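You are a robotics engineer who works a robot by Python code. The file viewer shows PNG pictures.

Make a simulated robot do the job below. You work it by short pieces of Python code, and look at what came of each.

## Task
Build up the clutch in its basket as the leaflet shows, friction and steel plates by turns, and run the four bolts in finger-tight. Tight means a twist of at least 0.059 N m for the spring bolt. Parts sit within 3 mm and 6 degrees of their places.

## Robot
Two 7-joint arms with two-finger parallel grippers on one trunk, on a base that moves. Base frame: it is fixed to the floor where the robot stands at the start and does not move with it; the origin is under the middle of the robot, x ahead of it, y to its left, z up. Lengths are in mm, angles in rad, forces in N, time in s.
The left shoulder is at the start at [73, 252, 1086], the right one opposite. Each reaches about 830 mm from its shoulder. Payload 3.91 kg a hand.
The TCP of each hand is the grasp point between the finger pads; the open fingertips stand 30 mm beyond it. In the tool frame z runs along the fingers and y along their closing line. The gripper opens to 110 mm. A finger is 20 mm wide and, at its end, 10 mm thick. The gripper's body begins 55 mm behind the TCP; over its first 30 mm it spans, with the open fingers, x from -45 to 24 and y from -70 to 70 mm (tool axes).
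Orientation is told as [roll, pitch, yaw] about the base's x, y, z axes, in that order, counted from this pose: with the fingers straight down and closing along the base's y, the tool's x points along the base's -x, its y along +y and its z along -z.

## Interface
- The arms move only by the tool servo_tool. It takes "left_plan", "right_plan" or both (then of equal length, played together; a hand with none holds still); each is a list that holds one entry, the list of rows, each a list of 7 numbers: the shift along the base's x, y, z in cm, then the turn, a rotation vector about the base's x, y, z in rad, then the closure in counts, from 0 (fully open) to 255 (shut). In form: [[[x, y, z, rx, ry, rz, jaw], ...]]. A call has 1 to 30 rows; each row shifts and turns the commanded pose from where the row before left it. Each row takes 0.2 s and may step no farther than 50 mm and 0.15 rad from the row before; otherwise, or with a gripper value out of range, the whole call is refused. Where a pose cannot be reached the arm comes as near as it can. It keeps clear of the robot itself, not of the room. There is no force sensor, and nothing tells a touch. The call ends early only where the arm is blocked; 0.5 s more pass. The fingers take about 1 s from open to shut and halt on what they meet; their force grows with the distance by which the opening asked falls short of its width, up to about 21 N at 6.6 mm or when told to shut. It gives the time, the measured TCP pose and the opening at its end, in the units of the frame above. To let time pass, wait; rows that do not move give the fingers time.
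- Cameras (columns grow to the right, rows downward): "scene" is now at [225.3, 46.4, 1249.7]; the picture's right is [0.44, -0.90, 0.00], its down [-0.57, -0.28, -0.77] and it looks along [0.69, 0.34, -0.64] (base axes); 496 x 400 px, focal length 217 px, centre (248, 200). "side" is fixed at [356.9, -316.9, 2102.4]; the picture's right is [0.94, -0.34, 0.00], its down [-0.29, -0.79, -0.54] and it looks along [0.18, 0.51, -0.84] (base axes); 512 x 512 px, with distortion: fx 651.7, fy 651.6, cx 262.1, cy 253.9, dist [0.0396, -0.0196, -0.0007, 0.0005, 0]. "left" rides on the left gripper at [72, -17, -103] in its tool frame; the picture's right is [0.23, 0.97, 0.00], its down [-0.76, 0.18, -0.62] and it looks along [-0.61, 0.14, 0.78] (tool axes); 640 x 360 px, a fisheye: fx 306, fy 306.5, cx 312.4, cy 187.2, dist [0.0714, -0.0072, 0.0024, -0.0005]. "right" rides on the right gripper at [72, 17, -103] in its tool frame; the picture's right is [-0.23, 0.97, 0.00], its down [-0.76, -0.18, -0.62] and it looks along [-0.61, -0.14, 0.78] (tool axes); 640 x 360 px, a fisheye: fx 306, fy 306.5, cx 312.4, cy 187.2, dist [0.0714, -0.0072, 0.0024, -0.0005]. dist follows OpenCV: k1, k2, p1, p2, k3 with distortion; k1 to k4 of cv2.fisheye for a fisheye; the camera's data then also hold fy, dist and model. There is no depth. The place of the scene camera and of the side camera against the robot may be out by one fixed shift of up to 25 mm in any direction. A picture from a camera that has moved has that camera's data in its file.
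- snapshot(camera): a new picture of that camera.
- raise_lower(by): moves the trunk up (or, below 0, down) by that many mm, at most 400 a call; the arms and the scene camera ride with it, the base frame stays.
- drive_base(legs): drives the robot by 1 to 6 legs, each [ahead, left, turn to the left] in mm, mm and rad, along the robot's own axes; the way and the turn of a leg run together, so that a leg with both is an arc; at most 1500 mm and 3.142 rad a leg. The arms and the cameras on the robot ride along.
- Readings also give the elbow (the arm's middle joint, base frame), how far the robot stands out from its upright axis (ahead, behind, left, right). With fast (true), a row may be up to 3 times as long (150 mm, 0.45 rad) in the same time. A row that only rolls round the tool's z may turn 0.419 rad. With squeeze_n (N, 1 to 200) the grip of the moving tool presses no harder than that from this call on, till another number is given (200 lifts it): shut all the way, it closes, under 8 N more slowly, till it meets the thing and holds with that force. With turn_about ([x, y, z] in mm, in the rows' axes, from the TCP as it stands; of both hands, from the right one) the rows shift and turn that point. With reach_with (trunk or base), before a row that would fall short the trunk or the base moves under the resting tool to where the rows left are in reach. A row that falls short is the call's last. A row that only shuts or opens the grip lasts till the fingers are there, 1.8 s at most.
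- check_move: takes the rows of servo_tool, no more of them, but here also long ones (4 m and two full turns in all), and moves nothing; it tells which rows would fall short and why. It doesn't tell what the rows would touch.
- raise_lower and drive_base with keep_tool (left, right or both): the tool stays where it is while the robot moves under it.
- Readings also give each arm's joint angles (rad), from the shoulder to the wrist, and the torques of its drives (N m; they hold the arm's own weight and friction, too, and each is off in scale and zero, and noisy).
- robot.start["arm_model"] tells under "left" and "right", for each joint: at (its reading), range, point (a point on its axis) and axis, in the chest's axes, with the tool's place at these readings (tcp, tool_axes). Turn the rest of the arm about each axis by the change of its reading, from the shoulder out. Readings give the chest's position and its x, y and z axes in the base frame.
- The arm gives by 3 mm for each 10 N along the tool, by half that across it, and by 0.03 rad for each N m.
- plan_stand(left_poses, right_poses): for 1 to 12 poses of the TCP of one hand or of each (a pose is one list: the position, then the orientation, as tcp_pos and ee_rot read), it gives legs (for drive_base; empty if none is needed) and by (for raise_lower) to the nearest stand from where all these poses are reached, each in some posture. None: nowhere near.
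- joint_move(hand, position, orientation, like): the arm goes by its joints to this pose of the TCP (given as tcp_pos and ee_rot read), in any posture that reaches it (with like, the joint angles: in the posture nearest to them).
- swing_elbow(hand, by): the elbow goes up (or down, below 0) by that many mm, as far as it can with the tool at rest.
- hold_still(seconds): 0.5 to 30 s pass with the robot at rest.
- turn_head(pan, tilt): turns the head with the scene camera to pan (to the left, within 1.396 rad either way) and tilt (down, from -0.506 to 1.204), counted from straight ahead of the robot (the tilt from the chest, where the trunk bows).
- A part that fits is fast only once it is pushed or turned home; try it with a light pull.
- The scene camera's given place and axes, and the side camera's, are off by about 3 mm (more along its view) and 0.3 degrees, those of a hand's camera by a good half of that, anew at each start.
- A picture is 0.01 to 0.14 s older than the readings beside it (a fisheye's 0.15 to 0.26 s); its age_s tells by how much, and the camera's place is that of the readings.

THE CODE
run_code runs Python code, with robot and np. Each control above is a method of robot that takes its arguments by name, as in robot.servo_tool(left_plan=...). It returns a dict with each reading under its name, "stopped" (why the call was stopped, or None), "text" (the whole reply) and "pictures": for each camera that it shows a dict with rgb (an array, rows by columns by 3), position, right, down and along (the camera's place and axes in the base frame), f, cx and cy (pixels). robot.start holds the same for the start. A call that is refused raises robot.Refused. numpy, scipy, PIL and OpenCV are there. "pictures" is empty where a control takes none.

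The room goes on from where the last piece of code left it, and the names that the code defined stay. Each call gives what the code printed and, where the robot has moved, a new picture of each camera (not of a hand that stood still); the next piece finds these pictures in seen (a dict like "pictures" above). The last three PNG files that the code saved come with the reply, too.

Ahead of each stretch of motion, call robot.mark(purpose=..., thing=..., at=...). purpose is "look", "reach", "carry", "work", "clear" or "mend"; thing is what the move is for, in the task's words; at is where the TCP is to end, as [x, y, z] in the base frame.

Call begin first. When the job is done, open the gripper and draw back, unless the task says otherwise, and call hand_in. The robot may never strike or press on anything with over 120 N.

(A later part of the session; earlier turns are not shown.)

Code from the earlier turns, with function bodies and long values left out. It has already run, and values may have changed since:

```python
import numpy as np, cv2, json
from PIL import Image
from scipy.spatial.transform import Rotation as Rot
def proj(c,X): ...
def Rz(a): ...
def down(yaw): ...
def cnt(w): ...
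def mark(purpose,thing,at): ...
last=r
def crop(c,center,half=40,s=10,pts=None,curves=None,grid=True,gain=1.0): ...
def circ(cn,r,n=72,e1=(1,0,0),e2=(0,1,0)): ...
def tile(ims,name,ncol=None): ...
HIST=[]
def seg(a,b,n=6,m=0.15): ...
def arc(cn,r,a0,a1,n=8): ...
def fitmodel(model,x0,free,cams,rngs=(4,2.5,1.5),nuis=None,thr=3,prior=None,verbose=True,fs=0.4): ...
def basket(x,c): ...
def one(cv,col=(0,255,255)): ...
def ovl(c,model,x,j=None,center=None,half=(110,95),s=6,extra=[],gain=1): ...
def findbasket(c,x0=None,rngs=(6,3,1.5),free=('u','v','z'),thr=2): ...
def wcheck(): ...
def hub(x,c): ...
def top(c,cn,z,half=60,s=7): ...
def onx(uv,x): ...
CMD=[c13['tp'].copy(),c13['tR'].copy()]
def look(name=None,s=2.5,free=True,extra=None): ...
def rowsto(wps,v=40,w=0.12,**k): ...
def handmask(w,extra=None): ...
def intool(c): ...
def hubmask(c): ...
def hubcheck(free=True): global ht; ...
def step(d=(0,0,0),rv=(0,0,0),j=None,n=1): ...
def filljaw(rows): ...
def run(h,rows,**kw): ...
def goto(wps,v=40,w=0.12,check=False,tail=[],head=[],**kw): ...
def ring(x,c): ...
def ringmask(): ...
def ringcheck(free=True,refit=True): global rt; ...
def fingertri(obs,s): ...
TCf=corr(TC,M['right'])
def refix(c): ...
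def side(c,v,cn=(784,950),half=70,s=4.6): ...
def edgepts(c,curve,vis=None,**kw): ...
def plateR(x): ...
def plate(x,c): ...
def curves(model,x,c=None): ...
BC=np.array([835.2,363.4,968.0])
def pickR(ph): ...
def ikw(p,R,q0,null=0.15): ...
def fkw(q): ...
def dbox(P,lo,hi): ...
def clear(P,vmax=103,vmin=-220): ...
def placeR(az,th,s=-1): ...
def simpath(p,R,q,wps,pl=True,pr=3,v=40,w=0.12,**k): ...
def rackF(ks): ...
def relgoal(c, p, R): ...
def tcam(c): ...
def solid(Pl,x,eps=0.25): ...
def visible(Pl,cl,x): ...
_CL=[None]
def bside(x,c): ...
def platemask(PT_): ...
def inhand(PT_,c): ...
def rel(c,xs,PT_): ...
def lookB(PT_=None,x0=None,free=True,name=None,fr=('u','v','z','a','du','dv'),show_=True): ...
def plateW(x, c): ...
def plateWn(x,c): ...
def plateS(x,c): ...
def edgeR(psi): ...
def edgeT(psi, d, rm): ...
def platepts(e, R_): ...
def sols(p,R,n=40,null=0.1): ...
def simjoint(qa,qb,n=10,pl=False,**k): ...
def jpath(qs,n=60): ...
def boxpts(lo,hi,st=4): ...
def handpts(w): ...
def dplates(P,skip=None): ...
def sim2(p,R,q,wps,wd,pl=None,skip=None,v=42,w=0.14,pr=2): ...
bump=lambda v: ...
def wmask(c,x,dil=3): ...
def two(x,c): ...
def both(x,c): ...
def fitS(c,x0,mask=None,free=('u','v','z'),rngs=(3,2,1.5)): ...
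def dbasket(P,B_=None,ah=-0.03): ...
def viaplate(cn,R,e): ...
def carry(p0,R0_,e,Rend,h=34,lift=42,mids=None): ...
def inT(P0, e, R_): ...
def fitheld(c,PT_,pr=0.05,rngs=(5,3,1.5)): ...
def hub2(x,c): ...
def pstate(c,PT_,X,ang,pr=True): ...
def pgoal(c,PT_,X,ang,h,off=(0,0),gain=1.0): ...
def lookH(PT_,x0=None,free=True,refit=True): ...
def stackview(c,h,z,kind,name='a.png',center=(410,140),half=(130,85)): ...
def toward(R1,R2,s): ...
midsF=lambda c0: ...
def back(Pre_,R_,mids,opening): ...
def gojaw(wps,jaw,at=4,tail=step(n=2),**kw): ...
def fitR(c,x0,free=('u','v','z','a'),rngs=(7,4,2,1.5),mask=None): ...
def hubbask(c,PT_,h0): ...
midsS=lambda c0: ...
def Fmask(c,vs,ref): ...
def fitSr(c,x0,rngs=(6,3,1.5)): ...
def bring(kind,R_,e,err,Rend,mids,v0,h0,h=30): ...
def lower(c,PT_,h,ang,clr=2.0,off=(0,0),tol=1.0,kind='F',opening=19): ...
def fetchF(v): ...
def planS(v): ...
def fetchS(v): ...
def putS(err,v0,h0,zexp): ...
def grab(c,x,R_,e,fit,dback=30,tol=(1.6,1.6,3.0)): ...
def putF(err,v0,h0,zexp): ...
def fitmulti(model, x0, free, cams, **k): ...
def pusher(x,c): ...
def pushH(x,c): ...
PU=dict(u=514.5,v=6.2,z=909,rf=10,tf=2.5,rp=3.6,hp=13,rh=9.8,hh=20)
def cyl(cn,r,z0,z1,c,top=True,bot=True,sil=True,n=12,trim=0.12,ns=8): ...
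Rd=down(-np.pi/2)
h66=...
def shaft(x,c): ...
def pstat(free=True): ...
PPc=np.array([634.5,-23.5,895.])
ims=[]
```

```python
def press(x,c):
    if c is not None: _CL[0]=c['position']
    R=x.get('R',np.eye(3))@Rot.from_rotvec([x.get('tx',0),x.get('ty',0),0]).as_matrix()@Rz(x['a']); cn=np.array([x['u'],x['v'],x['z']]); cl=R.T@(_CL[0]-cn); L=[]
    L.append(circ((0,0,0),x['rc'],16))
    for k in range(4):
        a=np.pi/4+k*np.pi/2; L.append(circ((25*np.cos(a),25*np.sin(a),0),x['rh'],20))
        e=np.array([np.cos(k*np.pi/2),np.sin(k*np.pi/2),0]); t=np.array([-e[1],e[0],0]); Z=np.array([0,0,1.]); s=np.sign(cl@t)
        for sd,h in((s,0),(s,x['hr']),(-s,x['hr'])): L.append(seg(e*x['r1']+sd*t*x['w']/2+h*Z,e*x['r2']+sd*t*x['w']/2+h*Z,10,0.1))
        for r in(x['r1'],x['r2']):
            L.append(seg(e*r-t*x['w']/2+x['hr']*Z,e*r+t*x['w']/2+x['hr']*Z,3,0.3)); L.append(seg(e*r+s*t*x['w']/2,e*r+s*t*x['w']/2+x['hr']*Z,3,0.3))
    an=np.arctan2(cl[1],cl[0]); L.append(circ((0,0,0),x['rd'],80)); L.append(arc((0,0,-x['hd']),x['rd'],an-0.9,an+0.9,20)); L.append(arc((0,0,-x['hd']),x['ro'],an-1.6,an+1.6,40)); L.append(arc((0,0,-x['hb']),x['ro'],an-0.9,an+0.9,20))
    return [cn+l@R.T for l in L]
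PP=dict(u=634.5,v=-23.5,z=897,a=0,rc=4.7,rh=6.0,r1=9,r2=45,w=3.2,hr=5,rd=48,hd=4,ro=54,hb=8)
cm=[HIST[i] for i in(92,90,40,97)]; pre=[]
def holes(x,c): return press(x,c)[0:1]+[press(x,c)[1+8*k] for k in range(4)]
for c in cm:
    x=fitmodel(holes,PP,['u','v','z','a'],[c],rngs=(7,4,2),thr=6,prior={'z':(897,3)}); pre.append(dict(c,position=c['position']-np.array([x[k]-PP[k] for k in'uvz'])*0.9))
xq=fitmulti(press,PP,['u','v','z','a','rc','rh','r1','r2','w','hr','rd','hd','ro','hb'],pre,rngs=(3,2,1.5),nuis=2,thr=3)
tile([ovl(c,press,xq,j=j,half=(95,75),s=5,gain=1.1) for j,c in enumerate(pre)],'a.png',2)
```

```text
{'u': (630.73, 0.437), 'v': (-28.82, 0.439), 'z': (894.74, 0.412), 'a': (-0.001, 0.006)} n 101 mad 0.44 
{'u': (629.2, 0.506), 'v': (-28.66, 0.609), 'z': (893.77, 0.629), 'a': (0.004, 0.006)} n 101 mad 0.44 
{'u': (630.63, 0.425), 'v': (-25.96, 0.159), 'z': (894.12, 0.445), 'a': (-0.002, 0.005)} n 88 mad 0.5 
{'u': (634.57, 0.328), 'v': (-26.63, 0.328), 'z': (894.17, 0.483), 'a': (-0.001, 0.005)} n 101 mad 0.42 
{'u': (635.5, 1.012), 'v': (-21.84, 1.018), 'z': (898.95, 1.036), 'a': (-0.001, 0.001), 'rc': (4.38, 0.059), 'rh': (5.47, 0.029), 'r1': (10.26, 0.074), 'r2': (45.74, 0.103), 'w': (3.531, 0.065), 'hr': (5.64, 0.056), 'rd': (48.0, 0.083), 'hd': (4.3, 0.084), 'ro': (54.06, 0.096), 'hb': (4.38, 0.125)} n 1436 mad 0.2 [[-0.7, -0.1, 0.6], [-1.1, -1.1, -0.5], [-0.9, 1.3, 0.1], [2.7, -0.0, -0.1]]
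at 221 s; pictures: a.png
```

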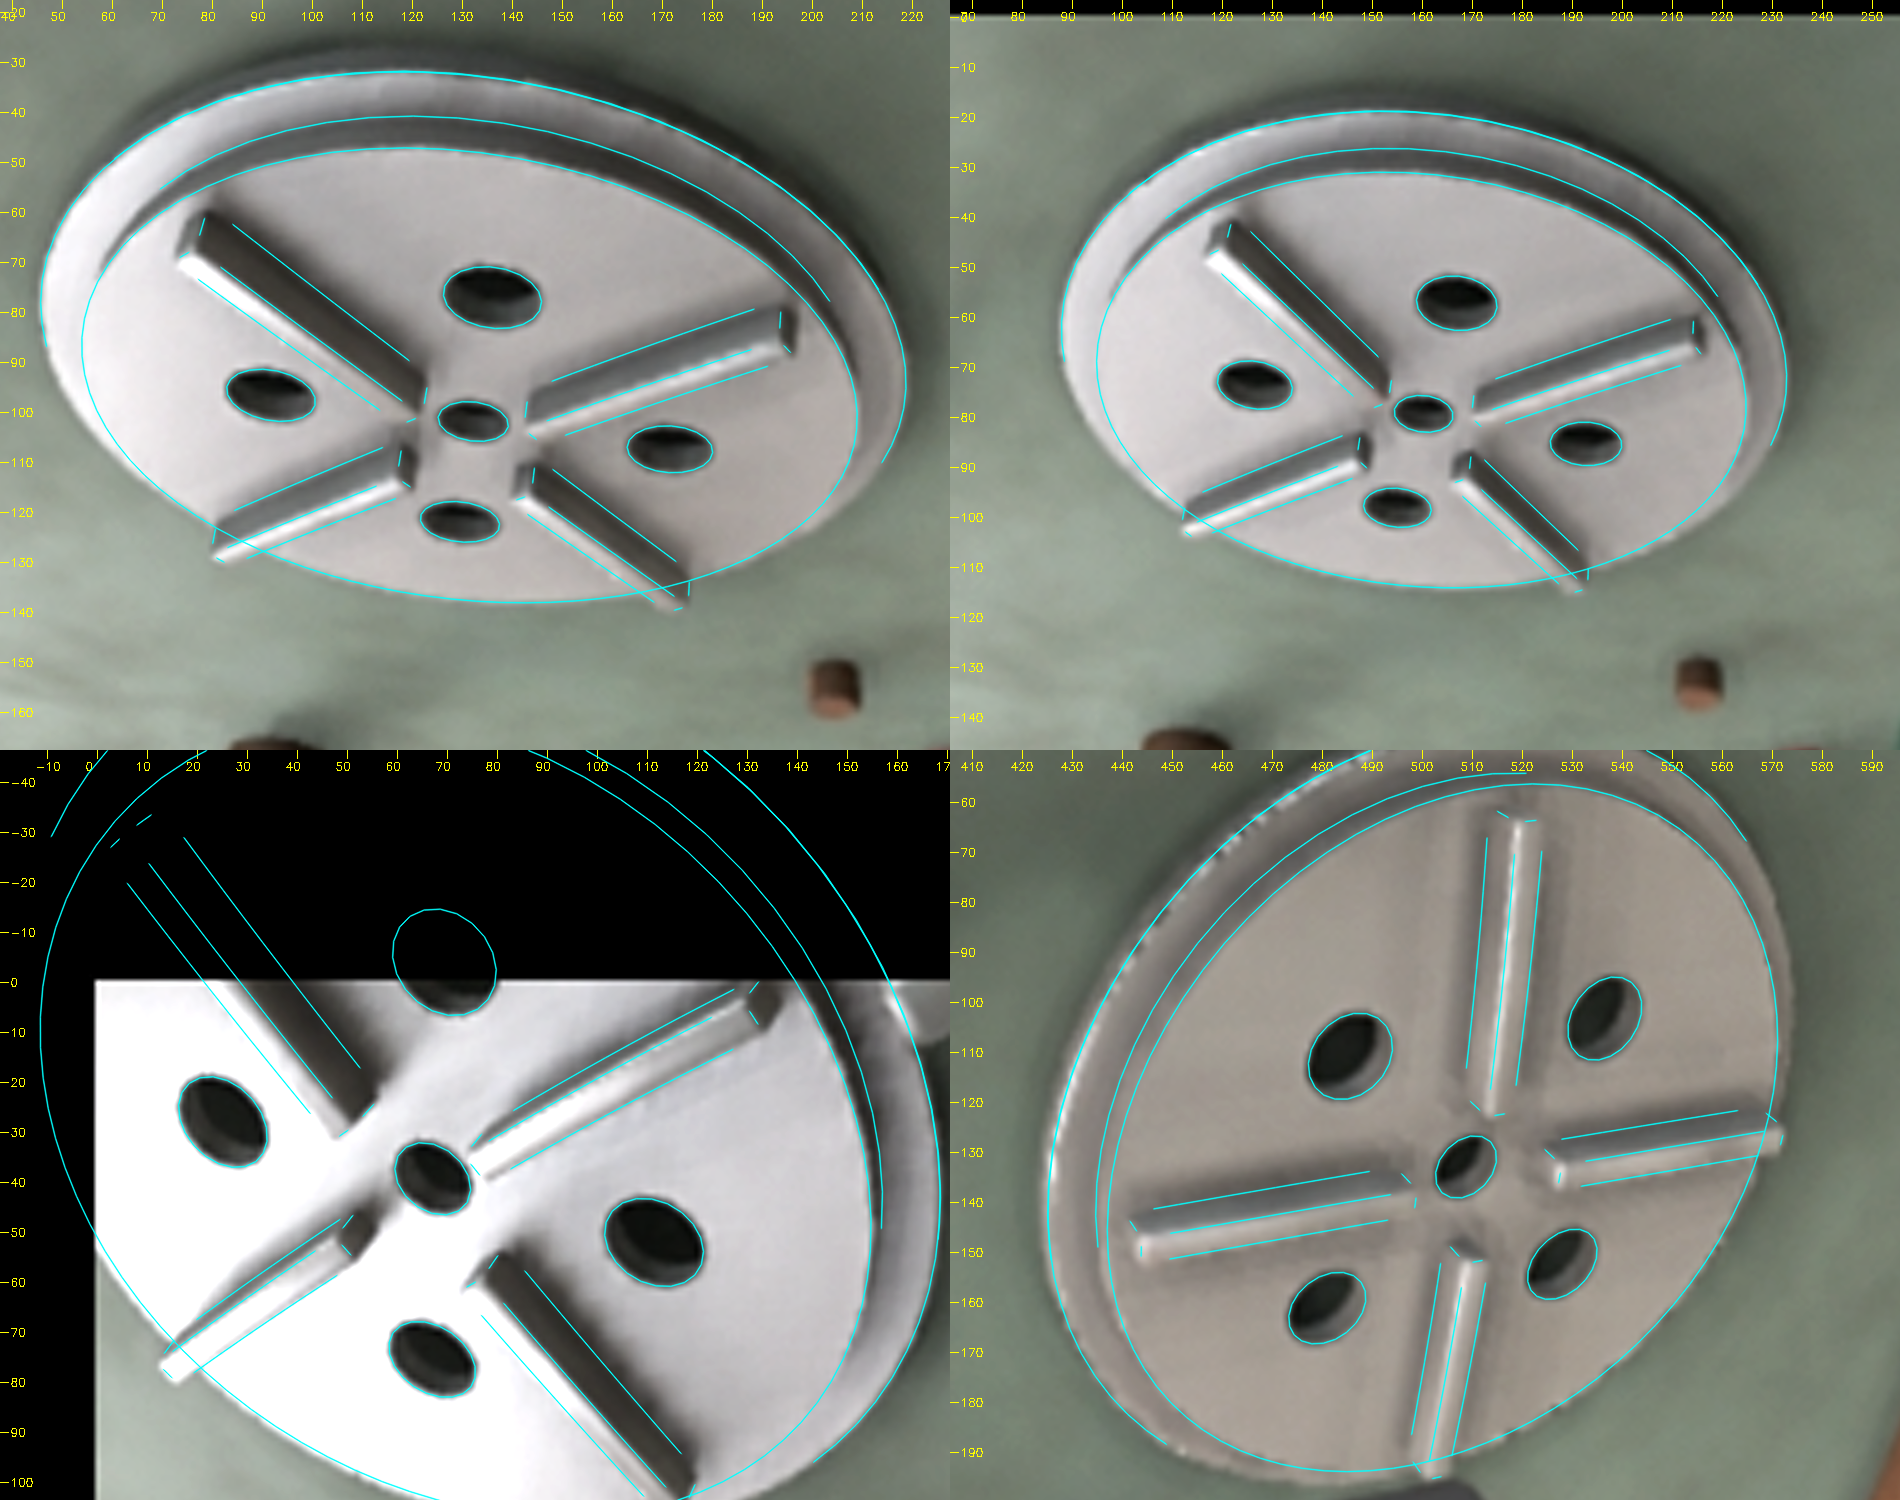

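```python
PP.update(rc=4.4,rh=5.55,r1=10.3,r2=45.7,w=3.5,hr=5.6,rd=48,hd=4.3,ro=54.05,hb=8.3,z=897.5,u=633.5,v=-24)
mark('clear','pusher',CMD[0]+[0,0,45])
r=run('right',step([0,0,2.5],j=cnt(22))+step(n=3))
c70=look(); h70,b70=hubbask(c70,None,h66)
xp2=fitmodel(pusher,dict(PU,u=b70['u'],v=b70['v'],z=b70['z']-10,rp=3.7),['u','v','z'],[c70],rngs=(3,2,1.5),thr=2,prior={'u':(b70['u'],0.3),'v':(b70['v'],0.3)})
print('flange top over rim',xp2['z']-0.5*(b70['z']+h70['z']))
Image.fromarray(ovl(c70,pusher,xp2,center=(306,122),half=(70,60),s=9,gain=1.5)).save('a.png')
```

```text
right t 222.2 T [834.9 361.3 993.7] rpy [-0.003, -0.004, -1.505] open 21.7 q [ 1.83  0.65 -1.86  1.03 -1.4   1.36 -0.76] elb [ 616.  147. 1241.] stop None {}
look 103 tcp [834.99 360.98 991.98] [-0.004, -0.0043, -1.5038] meas-cmd [-1.1  -0.52  0.89] [-0.0029, 0.0024, -0.0021]
{'u': (835.66, 0.047), 'v': (361.61, 0.067), 'z': (968.31, 0.158), 'ah': (0.068, 0.007)} n 114 mad 0.12 
{'u': (835.32, 0.029), 'v': (361.01, 0.032), 'z': (967.94, 0.091), 'a': (-0.016, 0.001)} n 384 mad 0.29 
{'u': (835.34, 0.16), 'v': (361.21, 0.372), 'z': (958.69, 0.684)} n 34 mad 0.47 
flange top over rim -9.43663233864504
at 222 s; pictures: scene, right, side, a.png
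```

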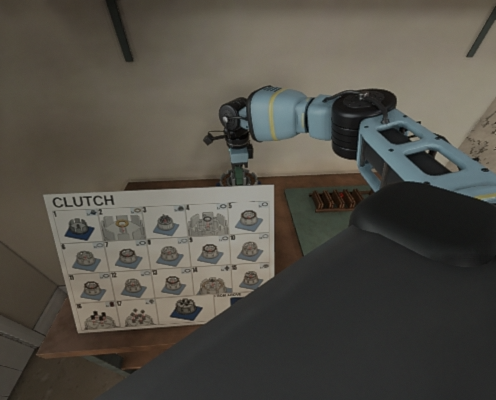

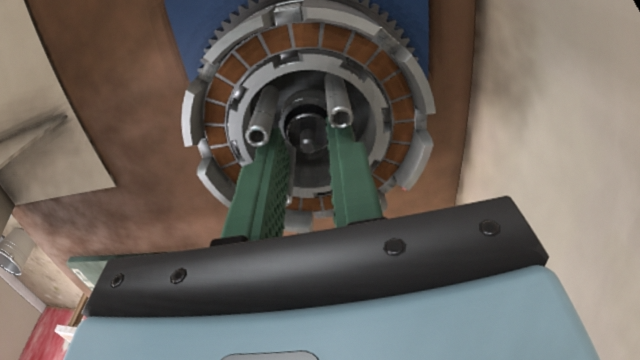

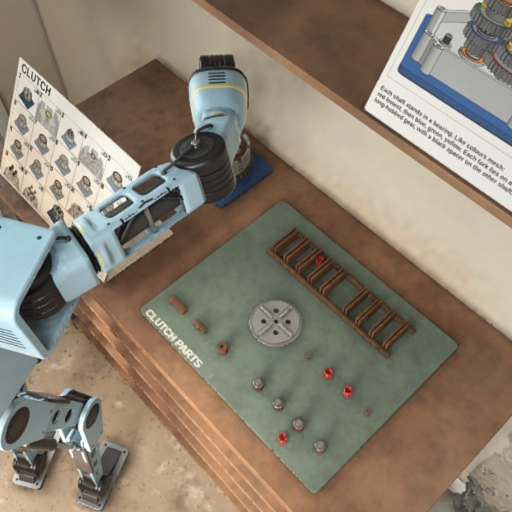

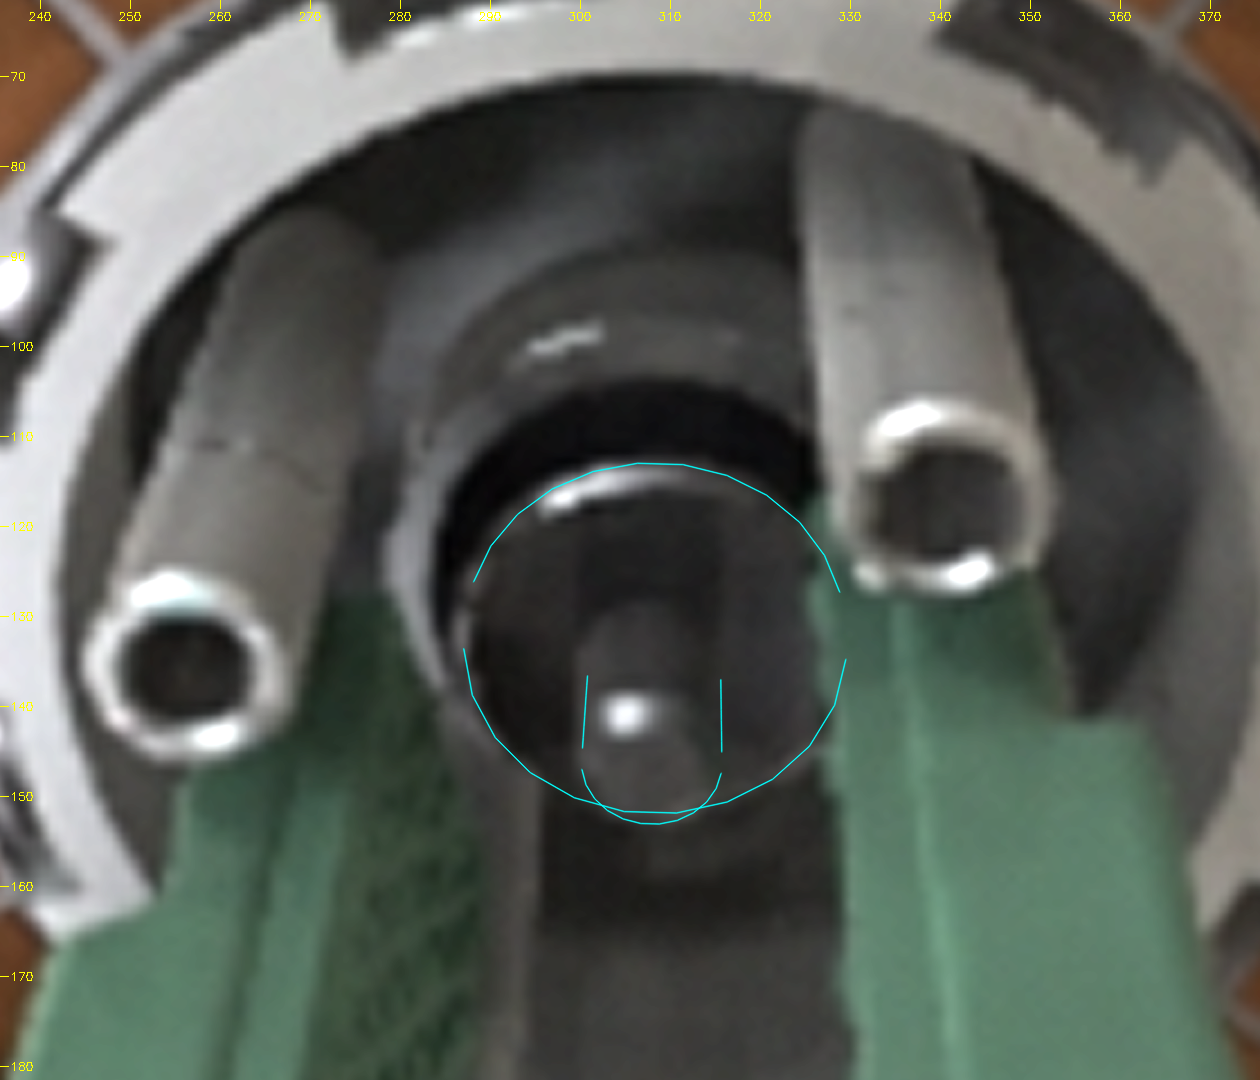

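```python
p0=CMD[0].copy(); Pk=np.array([633.5,-24,928.7]); Pre=Pk+[0,0,30]
wps=[(p0+[0,0,18],None,None,12),(p0+[0,0,34],None,None,20),(p0+[-14,-30,46],None),((720,140,1020),toward(CMD[1],Rd,0.7)),(Pre+[6,14,18],Rd),(Pre,Rd,None,25)]
sim2(p0,CMD[1],last['right_joint angles'],wps,104,pr=0)
mark('reach','pressure plate',Pk); gojaw(wps,cnt(104),at=4)
c71=look(); xq=fitmodel(press,PP,['u','v','z','a'],[c71],rngs=(7,4,2,1.5),thr=3)
Image.fromarray(ovl(c71,press,xq,half=(150,105),s=6)).save('a.png')
```

```text
min {'rack': 91, 'walls': 38, 'bask': 0, 'leaf': 94, 'table': 40, 'wall': 36} rows 15
right t 225.7 T [632.3 -22.2 961.4] rpy [0.004, 0.0, -1.575] open 103.9 q [ 1.97  1.96 -1.97  1.98 -1.73  1.39 -0.99] elb [ 363. -164. 1213.] stop None {}
look 104 tcp [634.17 -22.65 961.47] [0.0045, -0.0005, -1.5714] meas-cmd [0.67 1.35 2.77] [-0.0005, -0.0045, -0.0006]
{'u': (632.7, 0.039), 'v': (-24.46, 0.061), 'z': (896.8, 0.149), 'a': (-0.0, 0.002)} n 358 mad 0.31
at 226 s; pictures: scene, right, side, a.png
```

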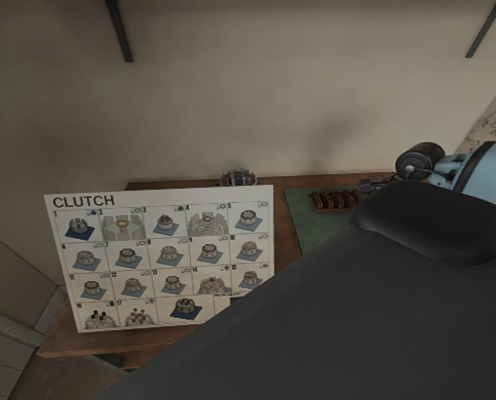

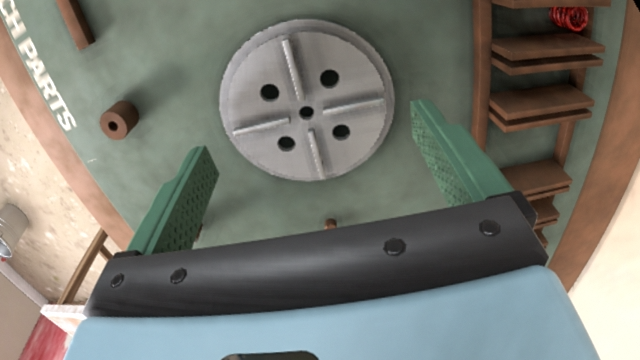

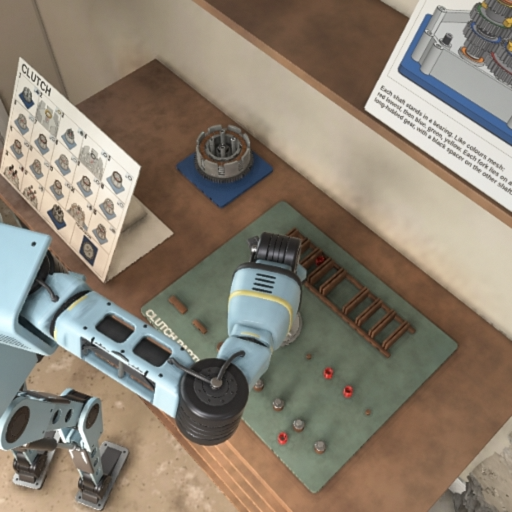

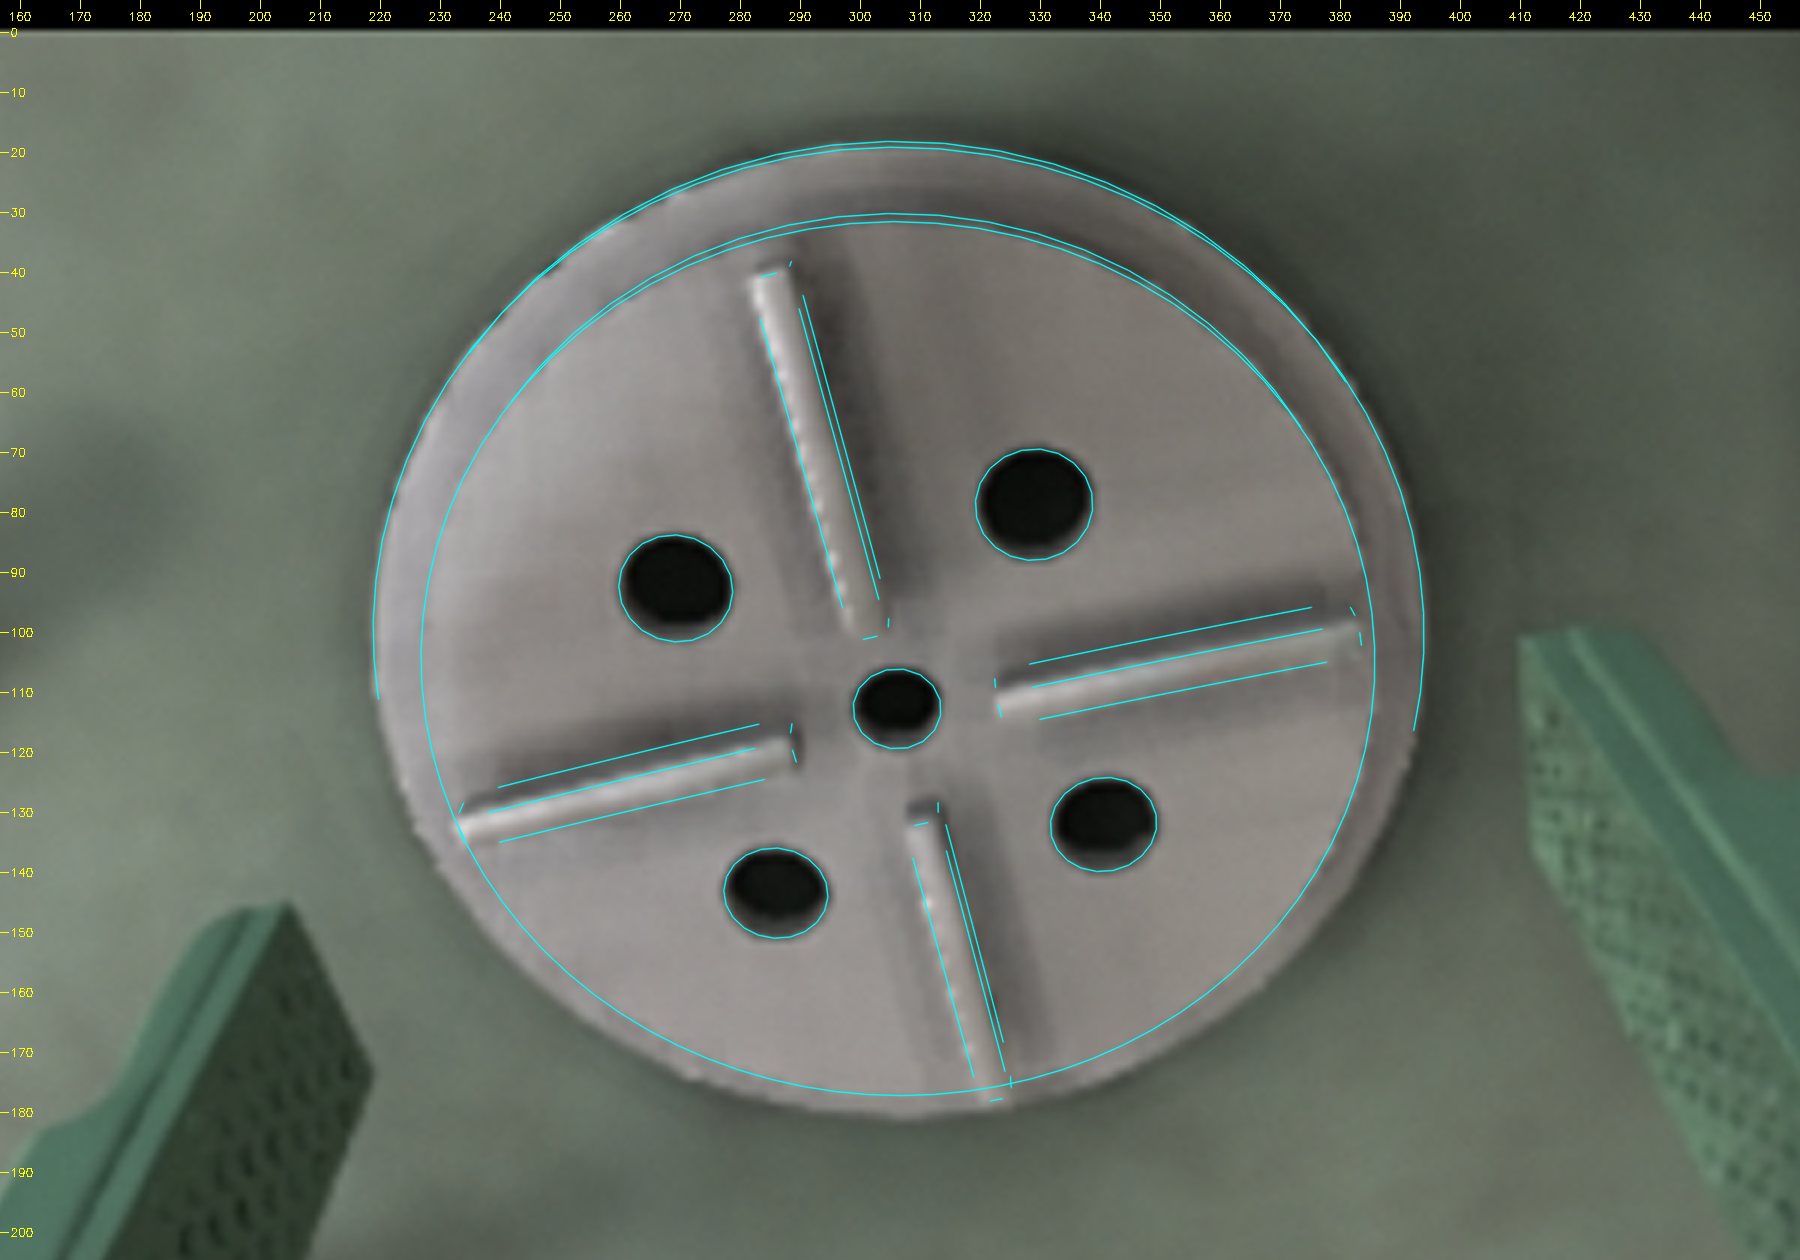

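```python
goal=relgoal(c71,[xq['u']+0.4,xq['v'],xq['z']+31.6],Rd)[0]
r=goto([(goal+[0,0,18],Rd,None,12),(goal,Rd,None,9)],tail=step(n=2))
c72=look(); xq1=fitmodel(press,xq,['u','v','z','a'],[c72],rngs=(6,3,1.5),thr=3)
def tips(c,x,w=91.4): return [round(float((c['tp']+c['tR']@[0,s*w/2,30])[2]-x['z']),2) for s in(-1,1)]
print(np.array([xq1[k] for k in'uvz'])-c72['tp'],'tips over disc',tips(c72,xq1))
fing=[np.array([[10,s*c72['open']/2,30],[-10,s*c72['open']/2,30]])@c72['tR'].T+c72['tp'] for s in(1,-1)]
Image.fromarray(ovl(c72,press,xq1,half=(150,110),s=6,extra=fing)).save('a.png')
```

```text
right t 227.2 T [632.7 -25.  927.7] rpy [0.004, 0.0, -1.575] open 103.9 q [ 1.94  1.93 -2.05  1.94 -1.75  1.27 -0.99] elb [ 370. -158. 1214.] stop None {}
look 105 tcp [633.89 -24.82 927.76] [0.0045, -0.0004, -1.5727] meas-cmd [1.3  0.66 1.44] [-0.0004, -0.0045, -0.0019]
{'u': (633.57, 0.034), 'v': (-24.3, 0.05), 'z': (896.39, 0.105), 'a': (-0.002, 0.001)} n 357 mad 0.3 
[ -0.31   0.52 -31.37] tips over disc [1.17, 1.58]
at 227 s; pictures: scene, right, side, a.png
```

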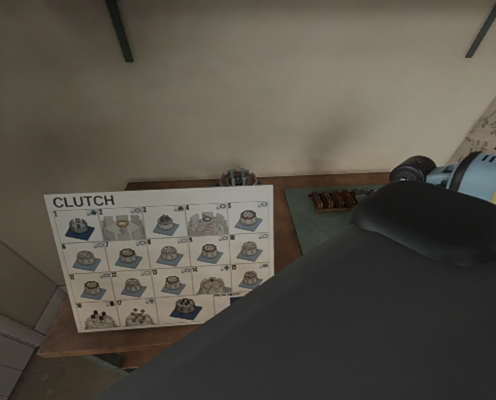

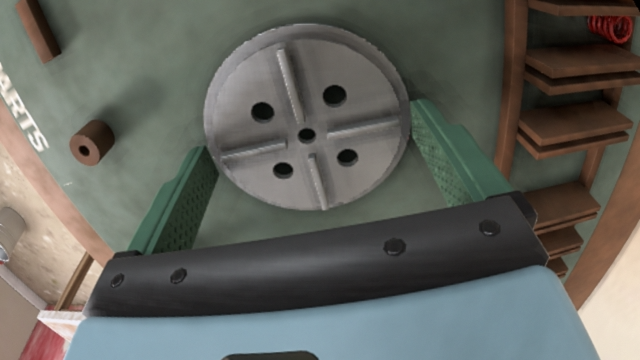

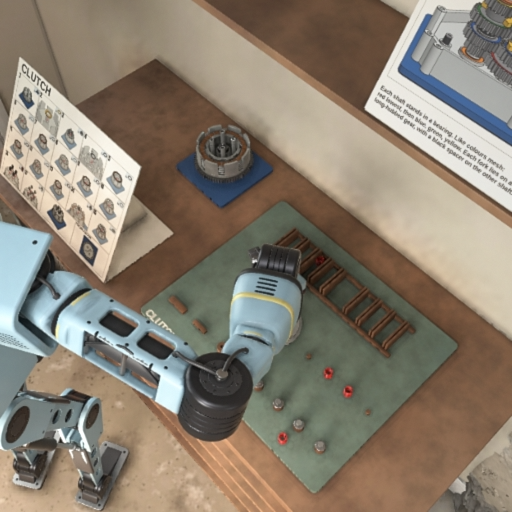

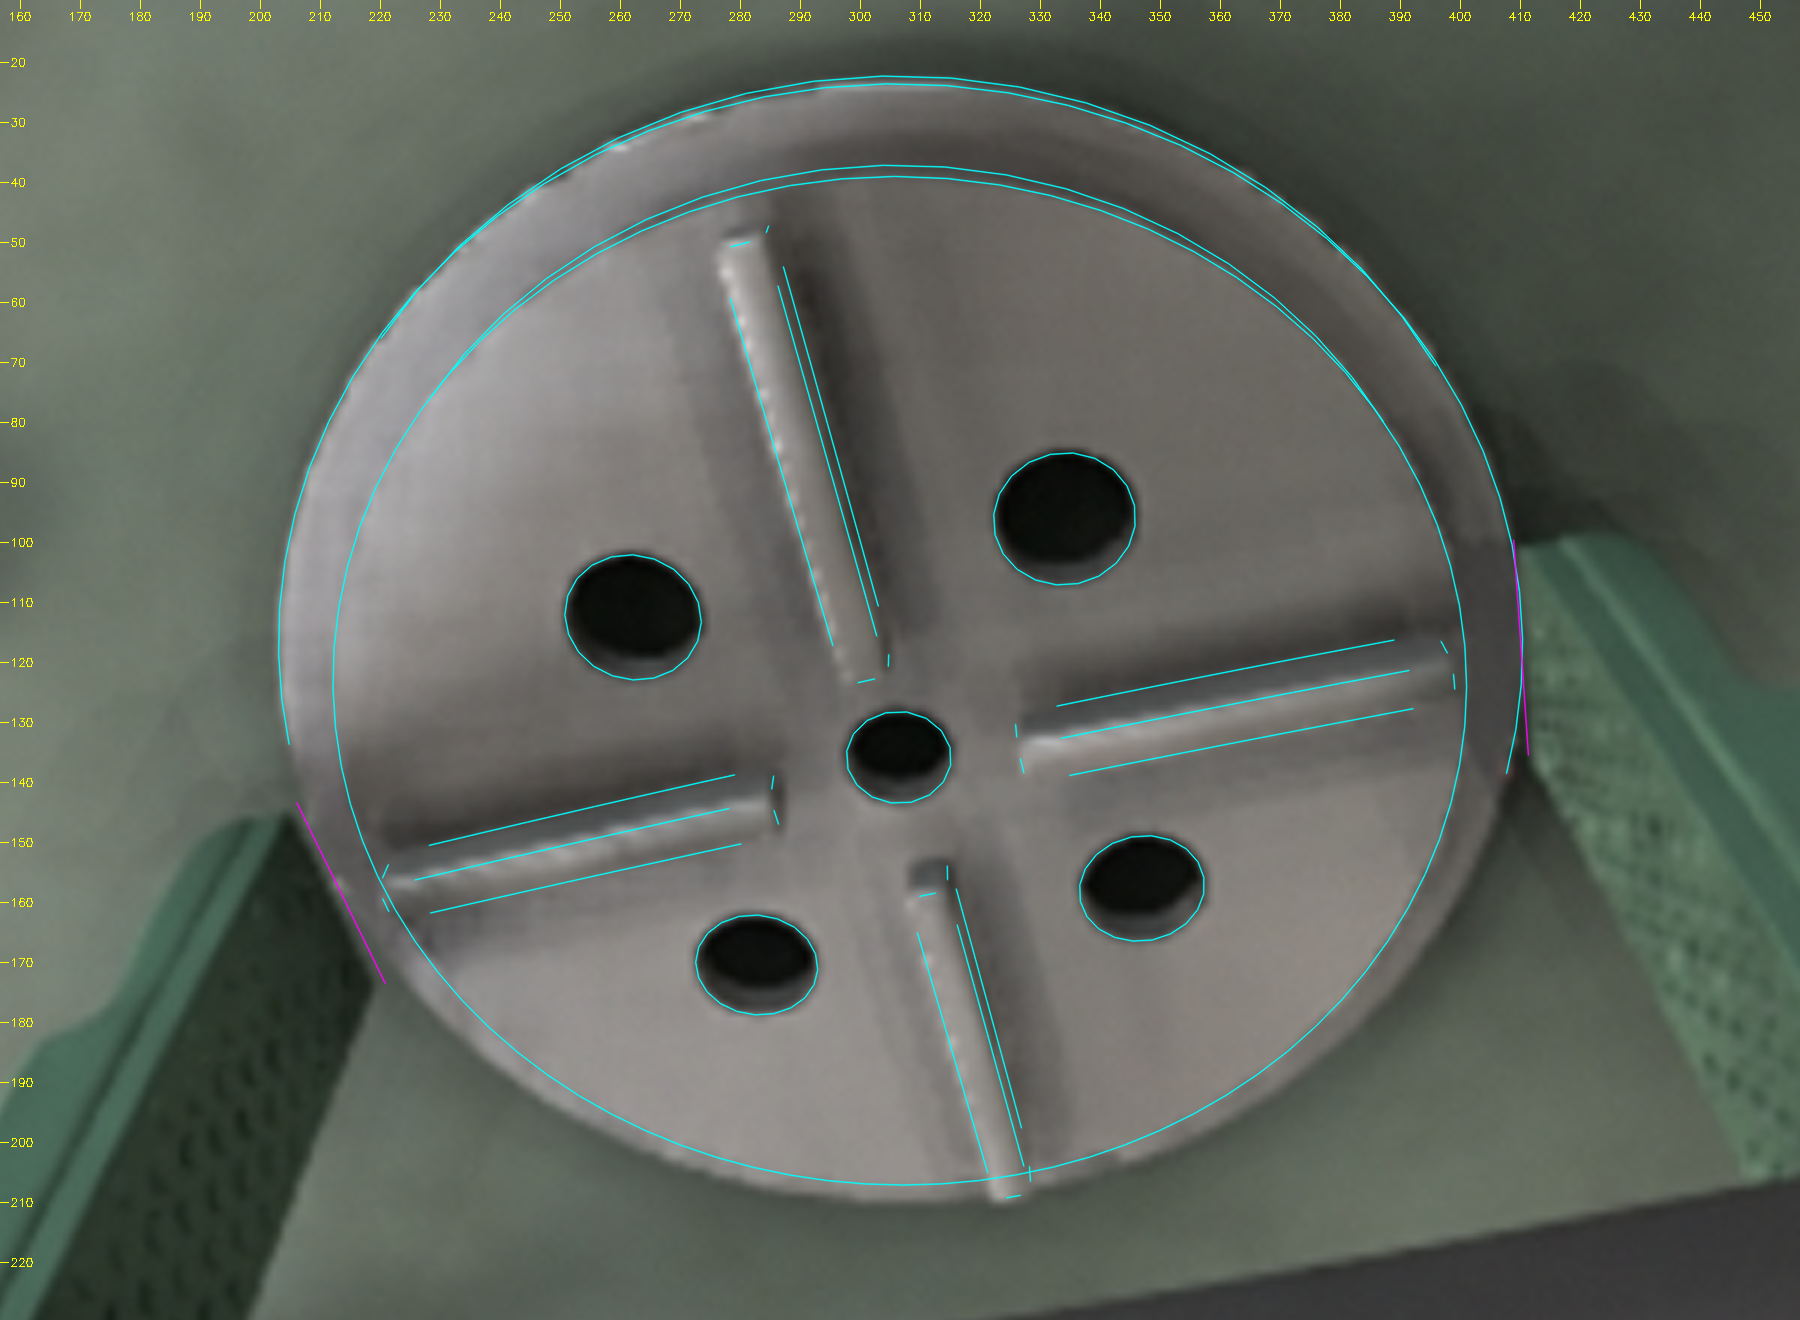

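```python
r=run('right',step(j=255))
if 87<last['right_opening']<92.5:
    mark('carry','pressure plate',BC+[0,0,28])
    r=run('right',step([0,0,3])+step([0,0,6])+step([0,0,6])+step(n=2))
c73=look(); 
def pressT(c,x0,free=('u','v','z','a','tx','ty'),rngs=(5,3,1.5)):
    return fitmodel(press,x0,list(free),[tcam(c)],rngs=rngs,thr=3)
eQ=c72['tR'].T@(np.array([xq1[k] for k in'uvz'])-c72['tp']); QT0=dict(PP,u=eQ[0],v=eQ[1],z=eQ[2],R=Rd.T,a=0,tx=0,ty=0); print(eQ)
QT=pressT(c73,QT0); t_=tcam(c73); print(last['right_joint torques'])
Image.fromarray(ovl(t_,press,QT,half=(150,110),s=6)).save('a.png')
```

```text
right t 228.3 T [632.7 -24.9 927.9] rpy [-0.001, -0.0, -1.575] open 91.2 q [ 1.94  1.93 -2.05  1.94 -1.75  1.27 -0.99] elb [ 371. -159. 1215.] stop None {}
right t 229.4 T [632.9 -25.6 941.3] rpy [-0.001, -0.0, -1.575] open 91.2 q [ 1.93  1.94 -2.01  1.95 -1.74  1.31 -0.99] elb [ 370. -161. 1216.] stop None {}
look 106 tcp [634.37 -24.85 941.09] [0.0006, -0.0013, -1.5714] meas-cmd [ 1.46  0.47 -0.6 ] [-0.0012, 0.0003, -0.0002]
[ 0.53 -0.46 31.37]
{'u': (0.66, 0.053), 'v': (-0.414, 0.037), 'z': (30.9, 0.12), 'a': (0.004, 0.001), 'tx': (-0.006, 0.004), 'ty': (-0.004, 0.003)} n 329 mad 0.31 
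[2.0, -3.74, 8.9, 0.74, 0.09, -0.16, 0.08]
at 229 s; pictures: scene, right, side, a.png
```

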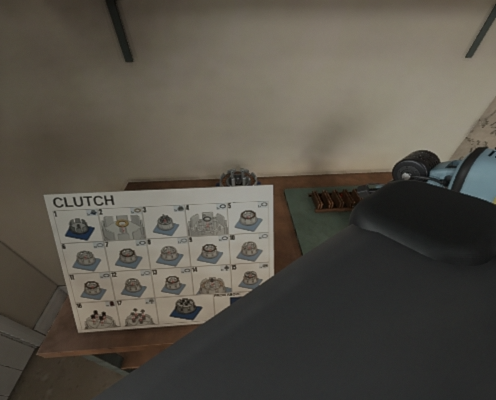

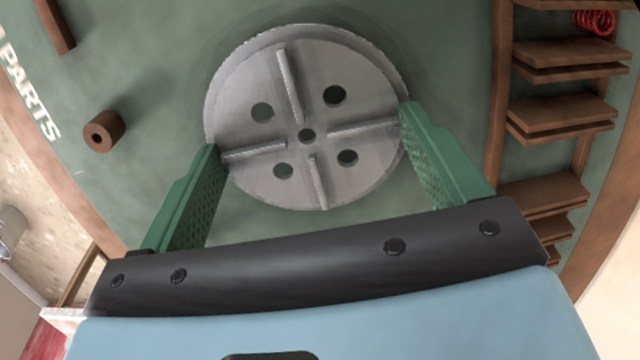

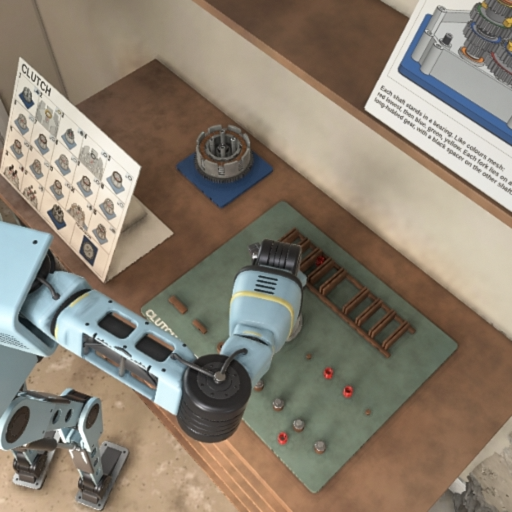

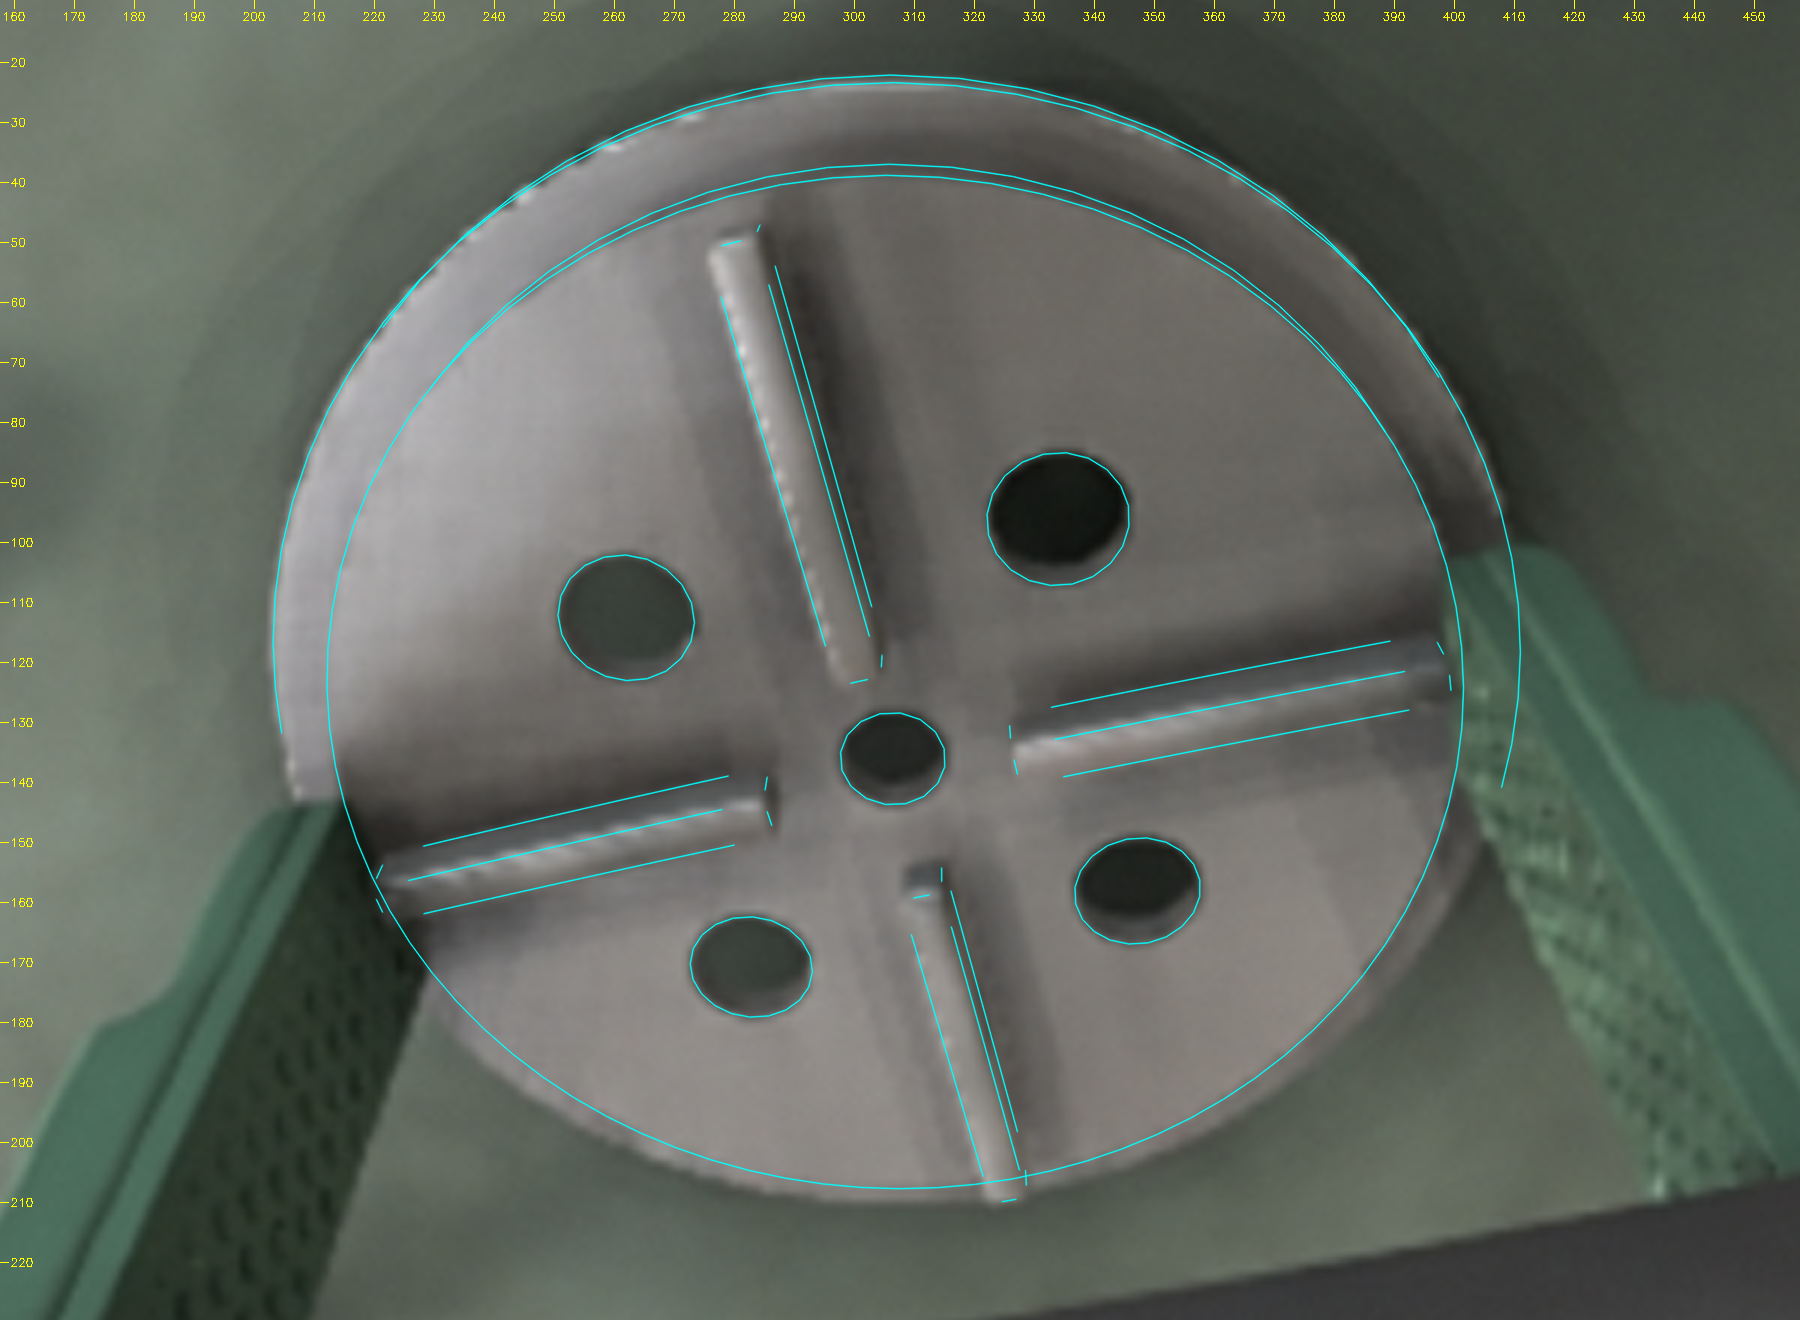

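```python
eQ=np.array([QT[k] for k in'uvz']); Rb=down(-np.pi/2+0.07+QT['a']*0); p0=CMD[0].copy(); Pq_=BC+[0.2,-0.5,27.5]-Rb@eQ
wps=[(p0+[4,12,32],Rd,None,25),((705,130,1020),toward(Rd,Rb,0.5)),(Pq_+[-50,-90,18],Rb),(Pq_+[-6,-11,14],Rb,None,35),(Pq_,Rb,None,14)]
PQ=np.vstack([circ(eQ+[0,0,8.3],54,40),circ(eQ+[0,0,4.3],30,20)])
sim2(p0,Rd,last['right_joint angles'],wps,91,pl=PQ,pr=2,v=36)
r=goto(wps,v=36,tail=step(n=2))
def qmask(QT_):
    m=handmask(91.2); e=np.array([QT_[k] for k in'uvz'])
    for h,r_ in((4.3,55),(8.3,55),(-5.6,46.5)): cv2.fillConvexPoly(m,cv2.convexHull(proj(TCf,circ(e+[0,0,h],r_,80)).round().astype(np.int32)),1)
    return cv2.dilate(m,np.ones((3,3),np.uint8))
def qstat(free=True,b0=None):
    c=look(free=free); Q=pressT(c,QT,rngs=(2.5,1.5)); c['mask']=qmask(Q)
    b=fitmodel(bside,dict(b0 or b70,a=-0.015),['u','v','z'],[c],rngs=(7,4,2,1.5),thr=2)
    cn=c['tp']+c['tR']@np.array([Q[k] for k in'uvz']); Rw=c['tR']@Q['R']@Rot.from_rotvec([Q['tx'],Q['ty'],0]).as_matrix()@Rz(Q['a'])
    d=cn-[b['u'],b['v'],b['z']]; print('disc top - rim',d.round(2),'yaw %.4f'%np.arctan2(Rw[1,0],Rw[0,0]),'normal',Rw[:2,2].round(3).tolist(),'torques',last['right_joint torques'])
    return c,Q,b,d
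c74,Q1,b74,d=qstat()
hh=dict(h70,u=b74['u']+0.3,v=b74['v']+0.6,z=b74['z']+0.4,ah=0.07)
Image.fromarray(ovl(c74,bside,b74,center=(306,112),half=(140,110),s=6,extra=hub2(hh,c74)[:8],gain=1.2)).save('a.png')
```

```text
0 [635. -21. 954.] [ 1.94  1.93 -1.98  1.96 -1.72  1.35 -0.99] 0.0 {'rack': 87, 'walls': 45, 'bask': 281, 'leaf': 162, 'table': 20, 'wall': 240}
   2 [653.  21. 985.] [ 1.97  1.84 -1.92  1.99 -1.68  1.44 -0.88] 0.0 {'rack': 98, 'walls': 37, 'bask': 249, 'leaf': 162, 'table': 51, 'wall': 221}
   4 [ 682.   81. 1004.] [ 2.    1.65 -1.91  1.95 -1.64  1.46 -0.76] 0.0 {'rack': 99, 'walls': 39, 'bask': 201, 'leaf': 156, 'table': 71, 'wall': 192}
   6 [ 711.  141. 1022.] [ 2.01  1.46 -1.9   1.87 -1.58  1.46 -0.67] 0.0 {'rack': 108, 'walls': 57, 'bask': 135, 'leaf': 121, 'table': 90, 'wall': 162}
   8 [ 745.  201. 1032.] [ 2.    1.25 -1.89  1.72 -1.52  1.45 -0.64] 0.0 {'rack': 132, 'walls': 71, 'bask': 70, 'leaf': 100, 'table': 101, 'wall': 127}
   10 [ 779.  261. 1042.] [ 1.98  1.04 -1.87  1.52 -1.47  1.44 -0.65] 0.0 {'rack': 174, 'walls': 112, 'bask': 35, 'leaf': 103, 'table': 112, 'wall': 93}
   12 [ 812.  320. 1042.] [ 1.93  0.83 -1.85  1.27 -1.42  1.44 -0.7 ] 0.0 {'rack': 213, 'walls': 161, 'bask': 18, 'leaf': 128, 'table': 114, 'wall': 60}
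   14 [ 834.  359. 1031.] [ 1.88  0.67 -1.84  1.05 -1.4   1.43 -0.76] 0.0 {'rack': 219, 'walls': 202, 'bask': 11, 'leaf': 109, 'table': 103, 'wall': 38}
   15 [ 836.  362. 1026.] [ 1.87  0.66 -1.84  1.02 -1.4   1.42 -0.77] 0.0 {'rack': 218, 'walls': 206, 'bask': 6, 'leaf': 105, 'table': 98, 'wall': 36}
  min {'rack': 87, 'walls': 35, 'bask': 6, 'leaf': 99, 'table': 20, 'wall': 36} rows 16
right t 233.3 T [ 836.   359.  1026.6] rpy [0.0, 0.005, -1.5] open 91.2 q [ 1.88  0.67 -1.86  1.04 -1.38  1.41 -0.77] elb [ 619.  142. 1260.] stop None {}
look 107 tcp [ 837.24  359.11 1026.53] [0.0001, 0.0052, -1.4984] meas-cmd [ 1.38 -3.16  0.12] [0.0052, 0.0003, 0.0024]
{'u': (0.633, 0.057), 'v': (-0.46, 0.038), 'z': (30.98, 0.123), 'a': (0.002, 0.001), 'tx': (-0.003, 0.003), 'ty': (-0.003, 0.003)} n 360 mad 0.32 
{'u': (835.8, 0.054), 'v': (361.63, 0.045), 'z': (969.84, 0.258)} n 146 mad 0.18 
disc top - rim [ 0.93 -1.76 25.7 ] yaw 0.0745 normal [-0.003, -0.002] torques [20.51, -0.85, 7.48, -1.61, 0.05, -0.03, -0.04]
at 233 s; pictures: scene, right, side, a.png
```

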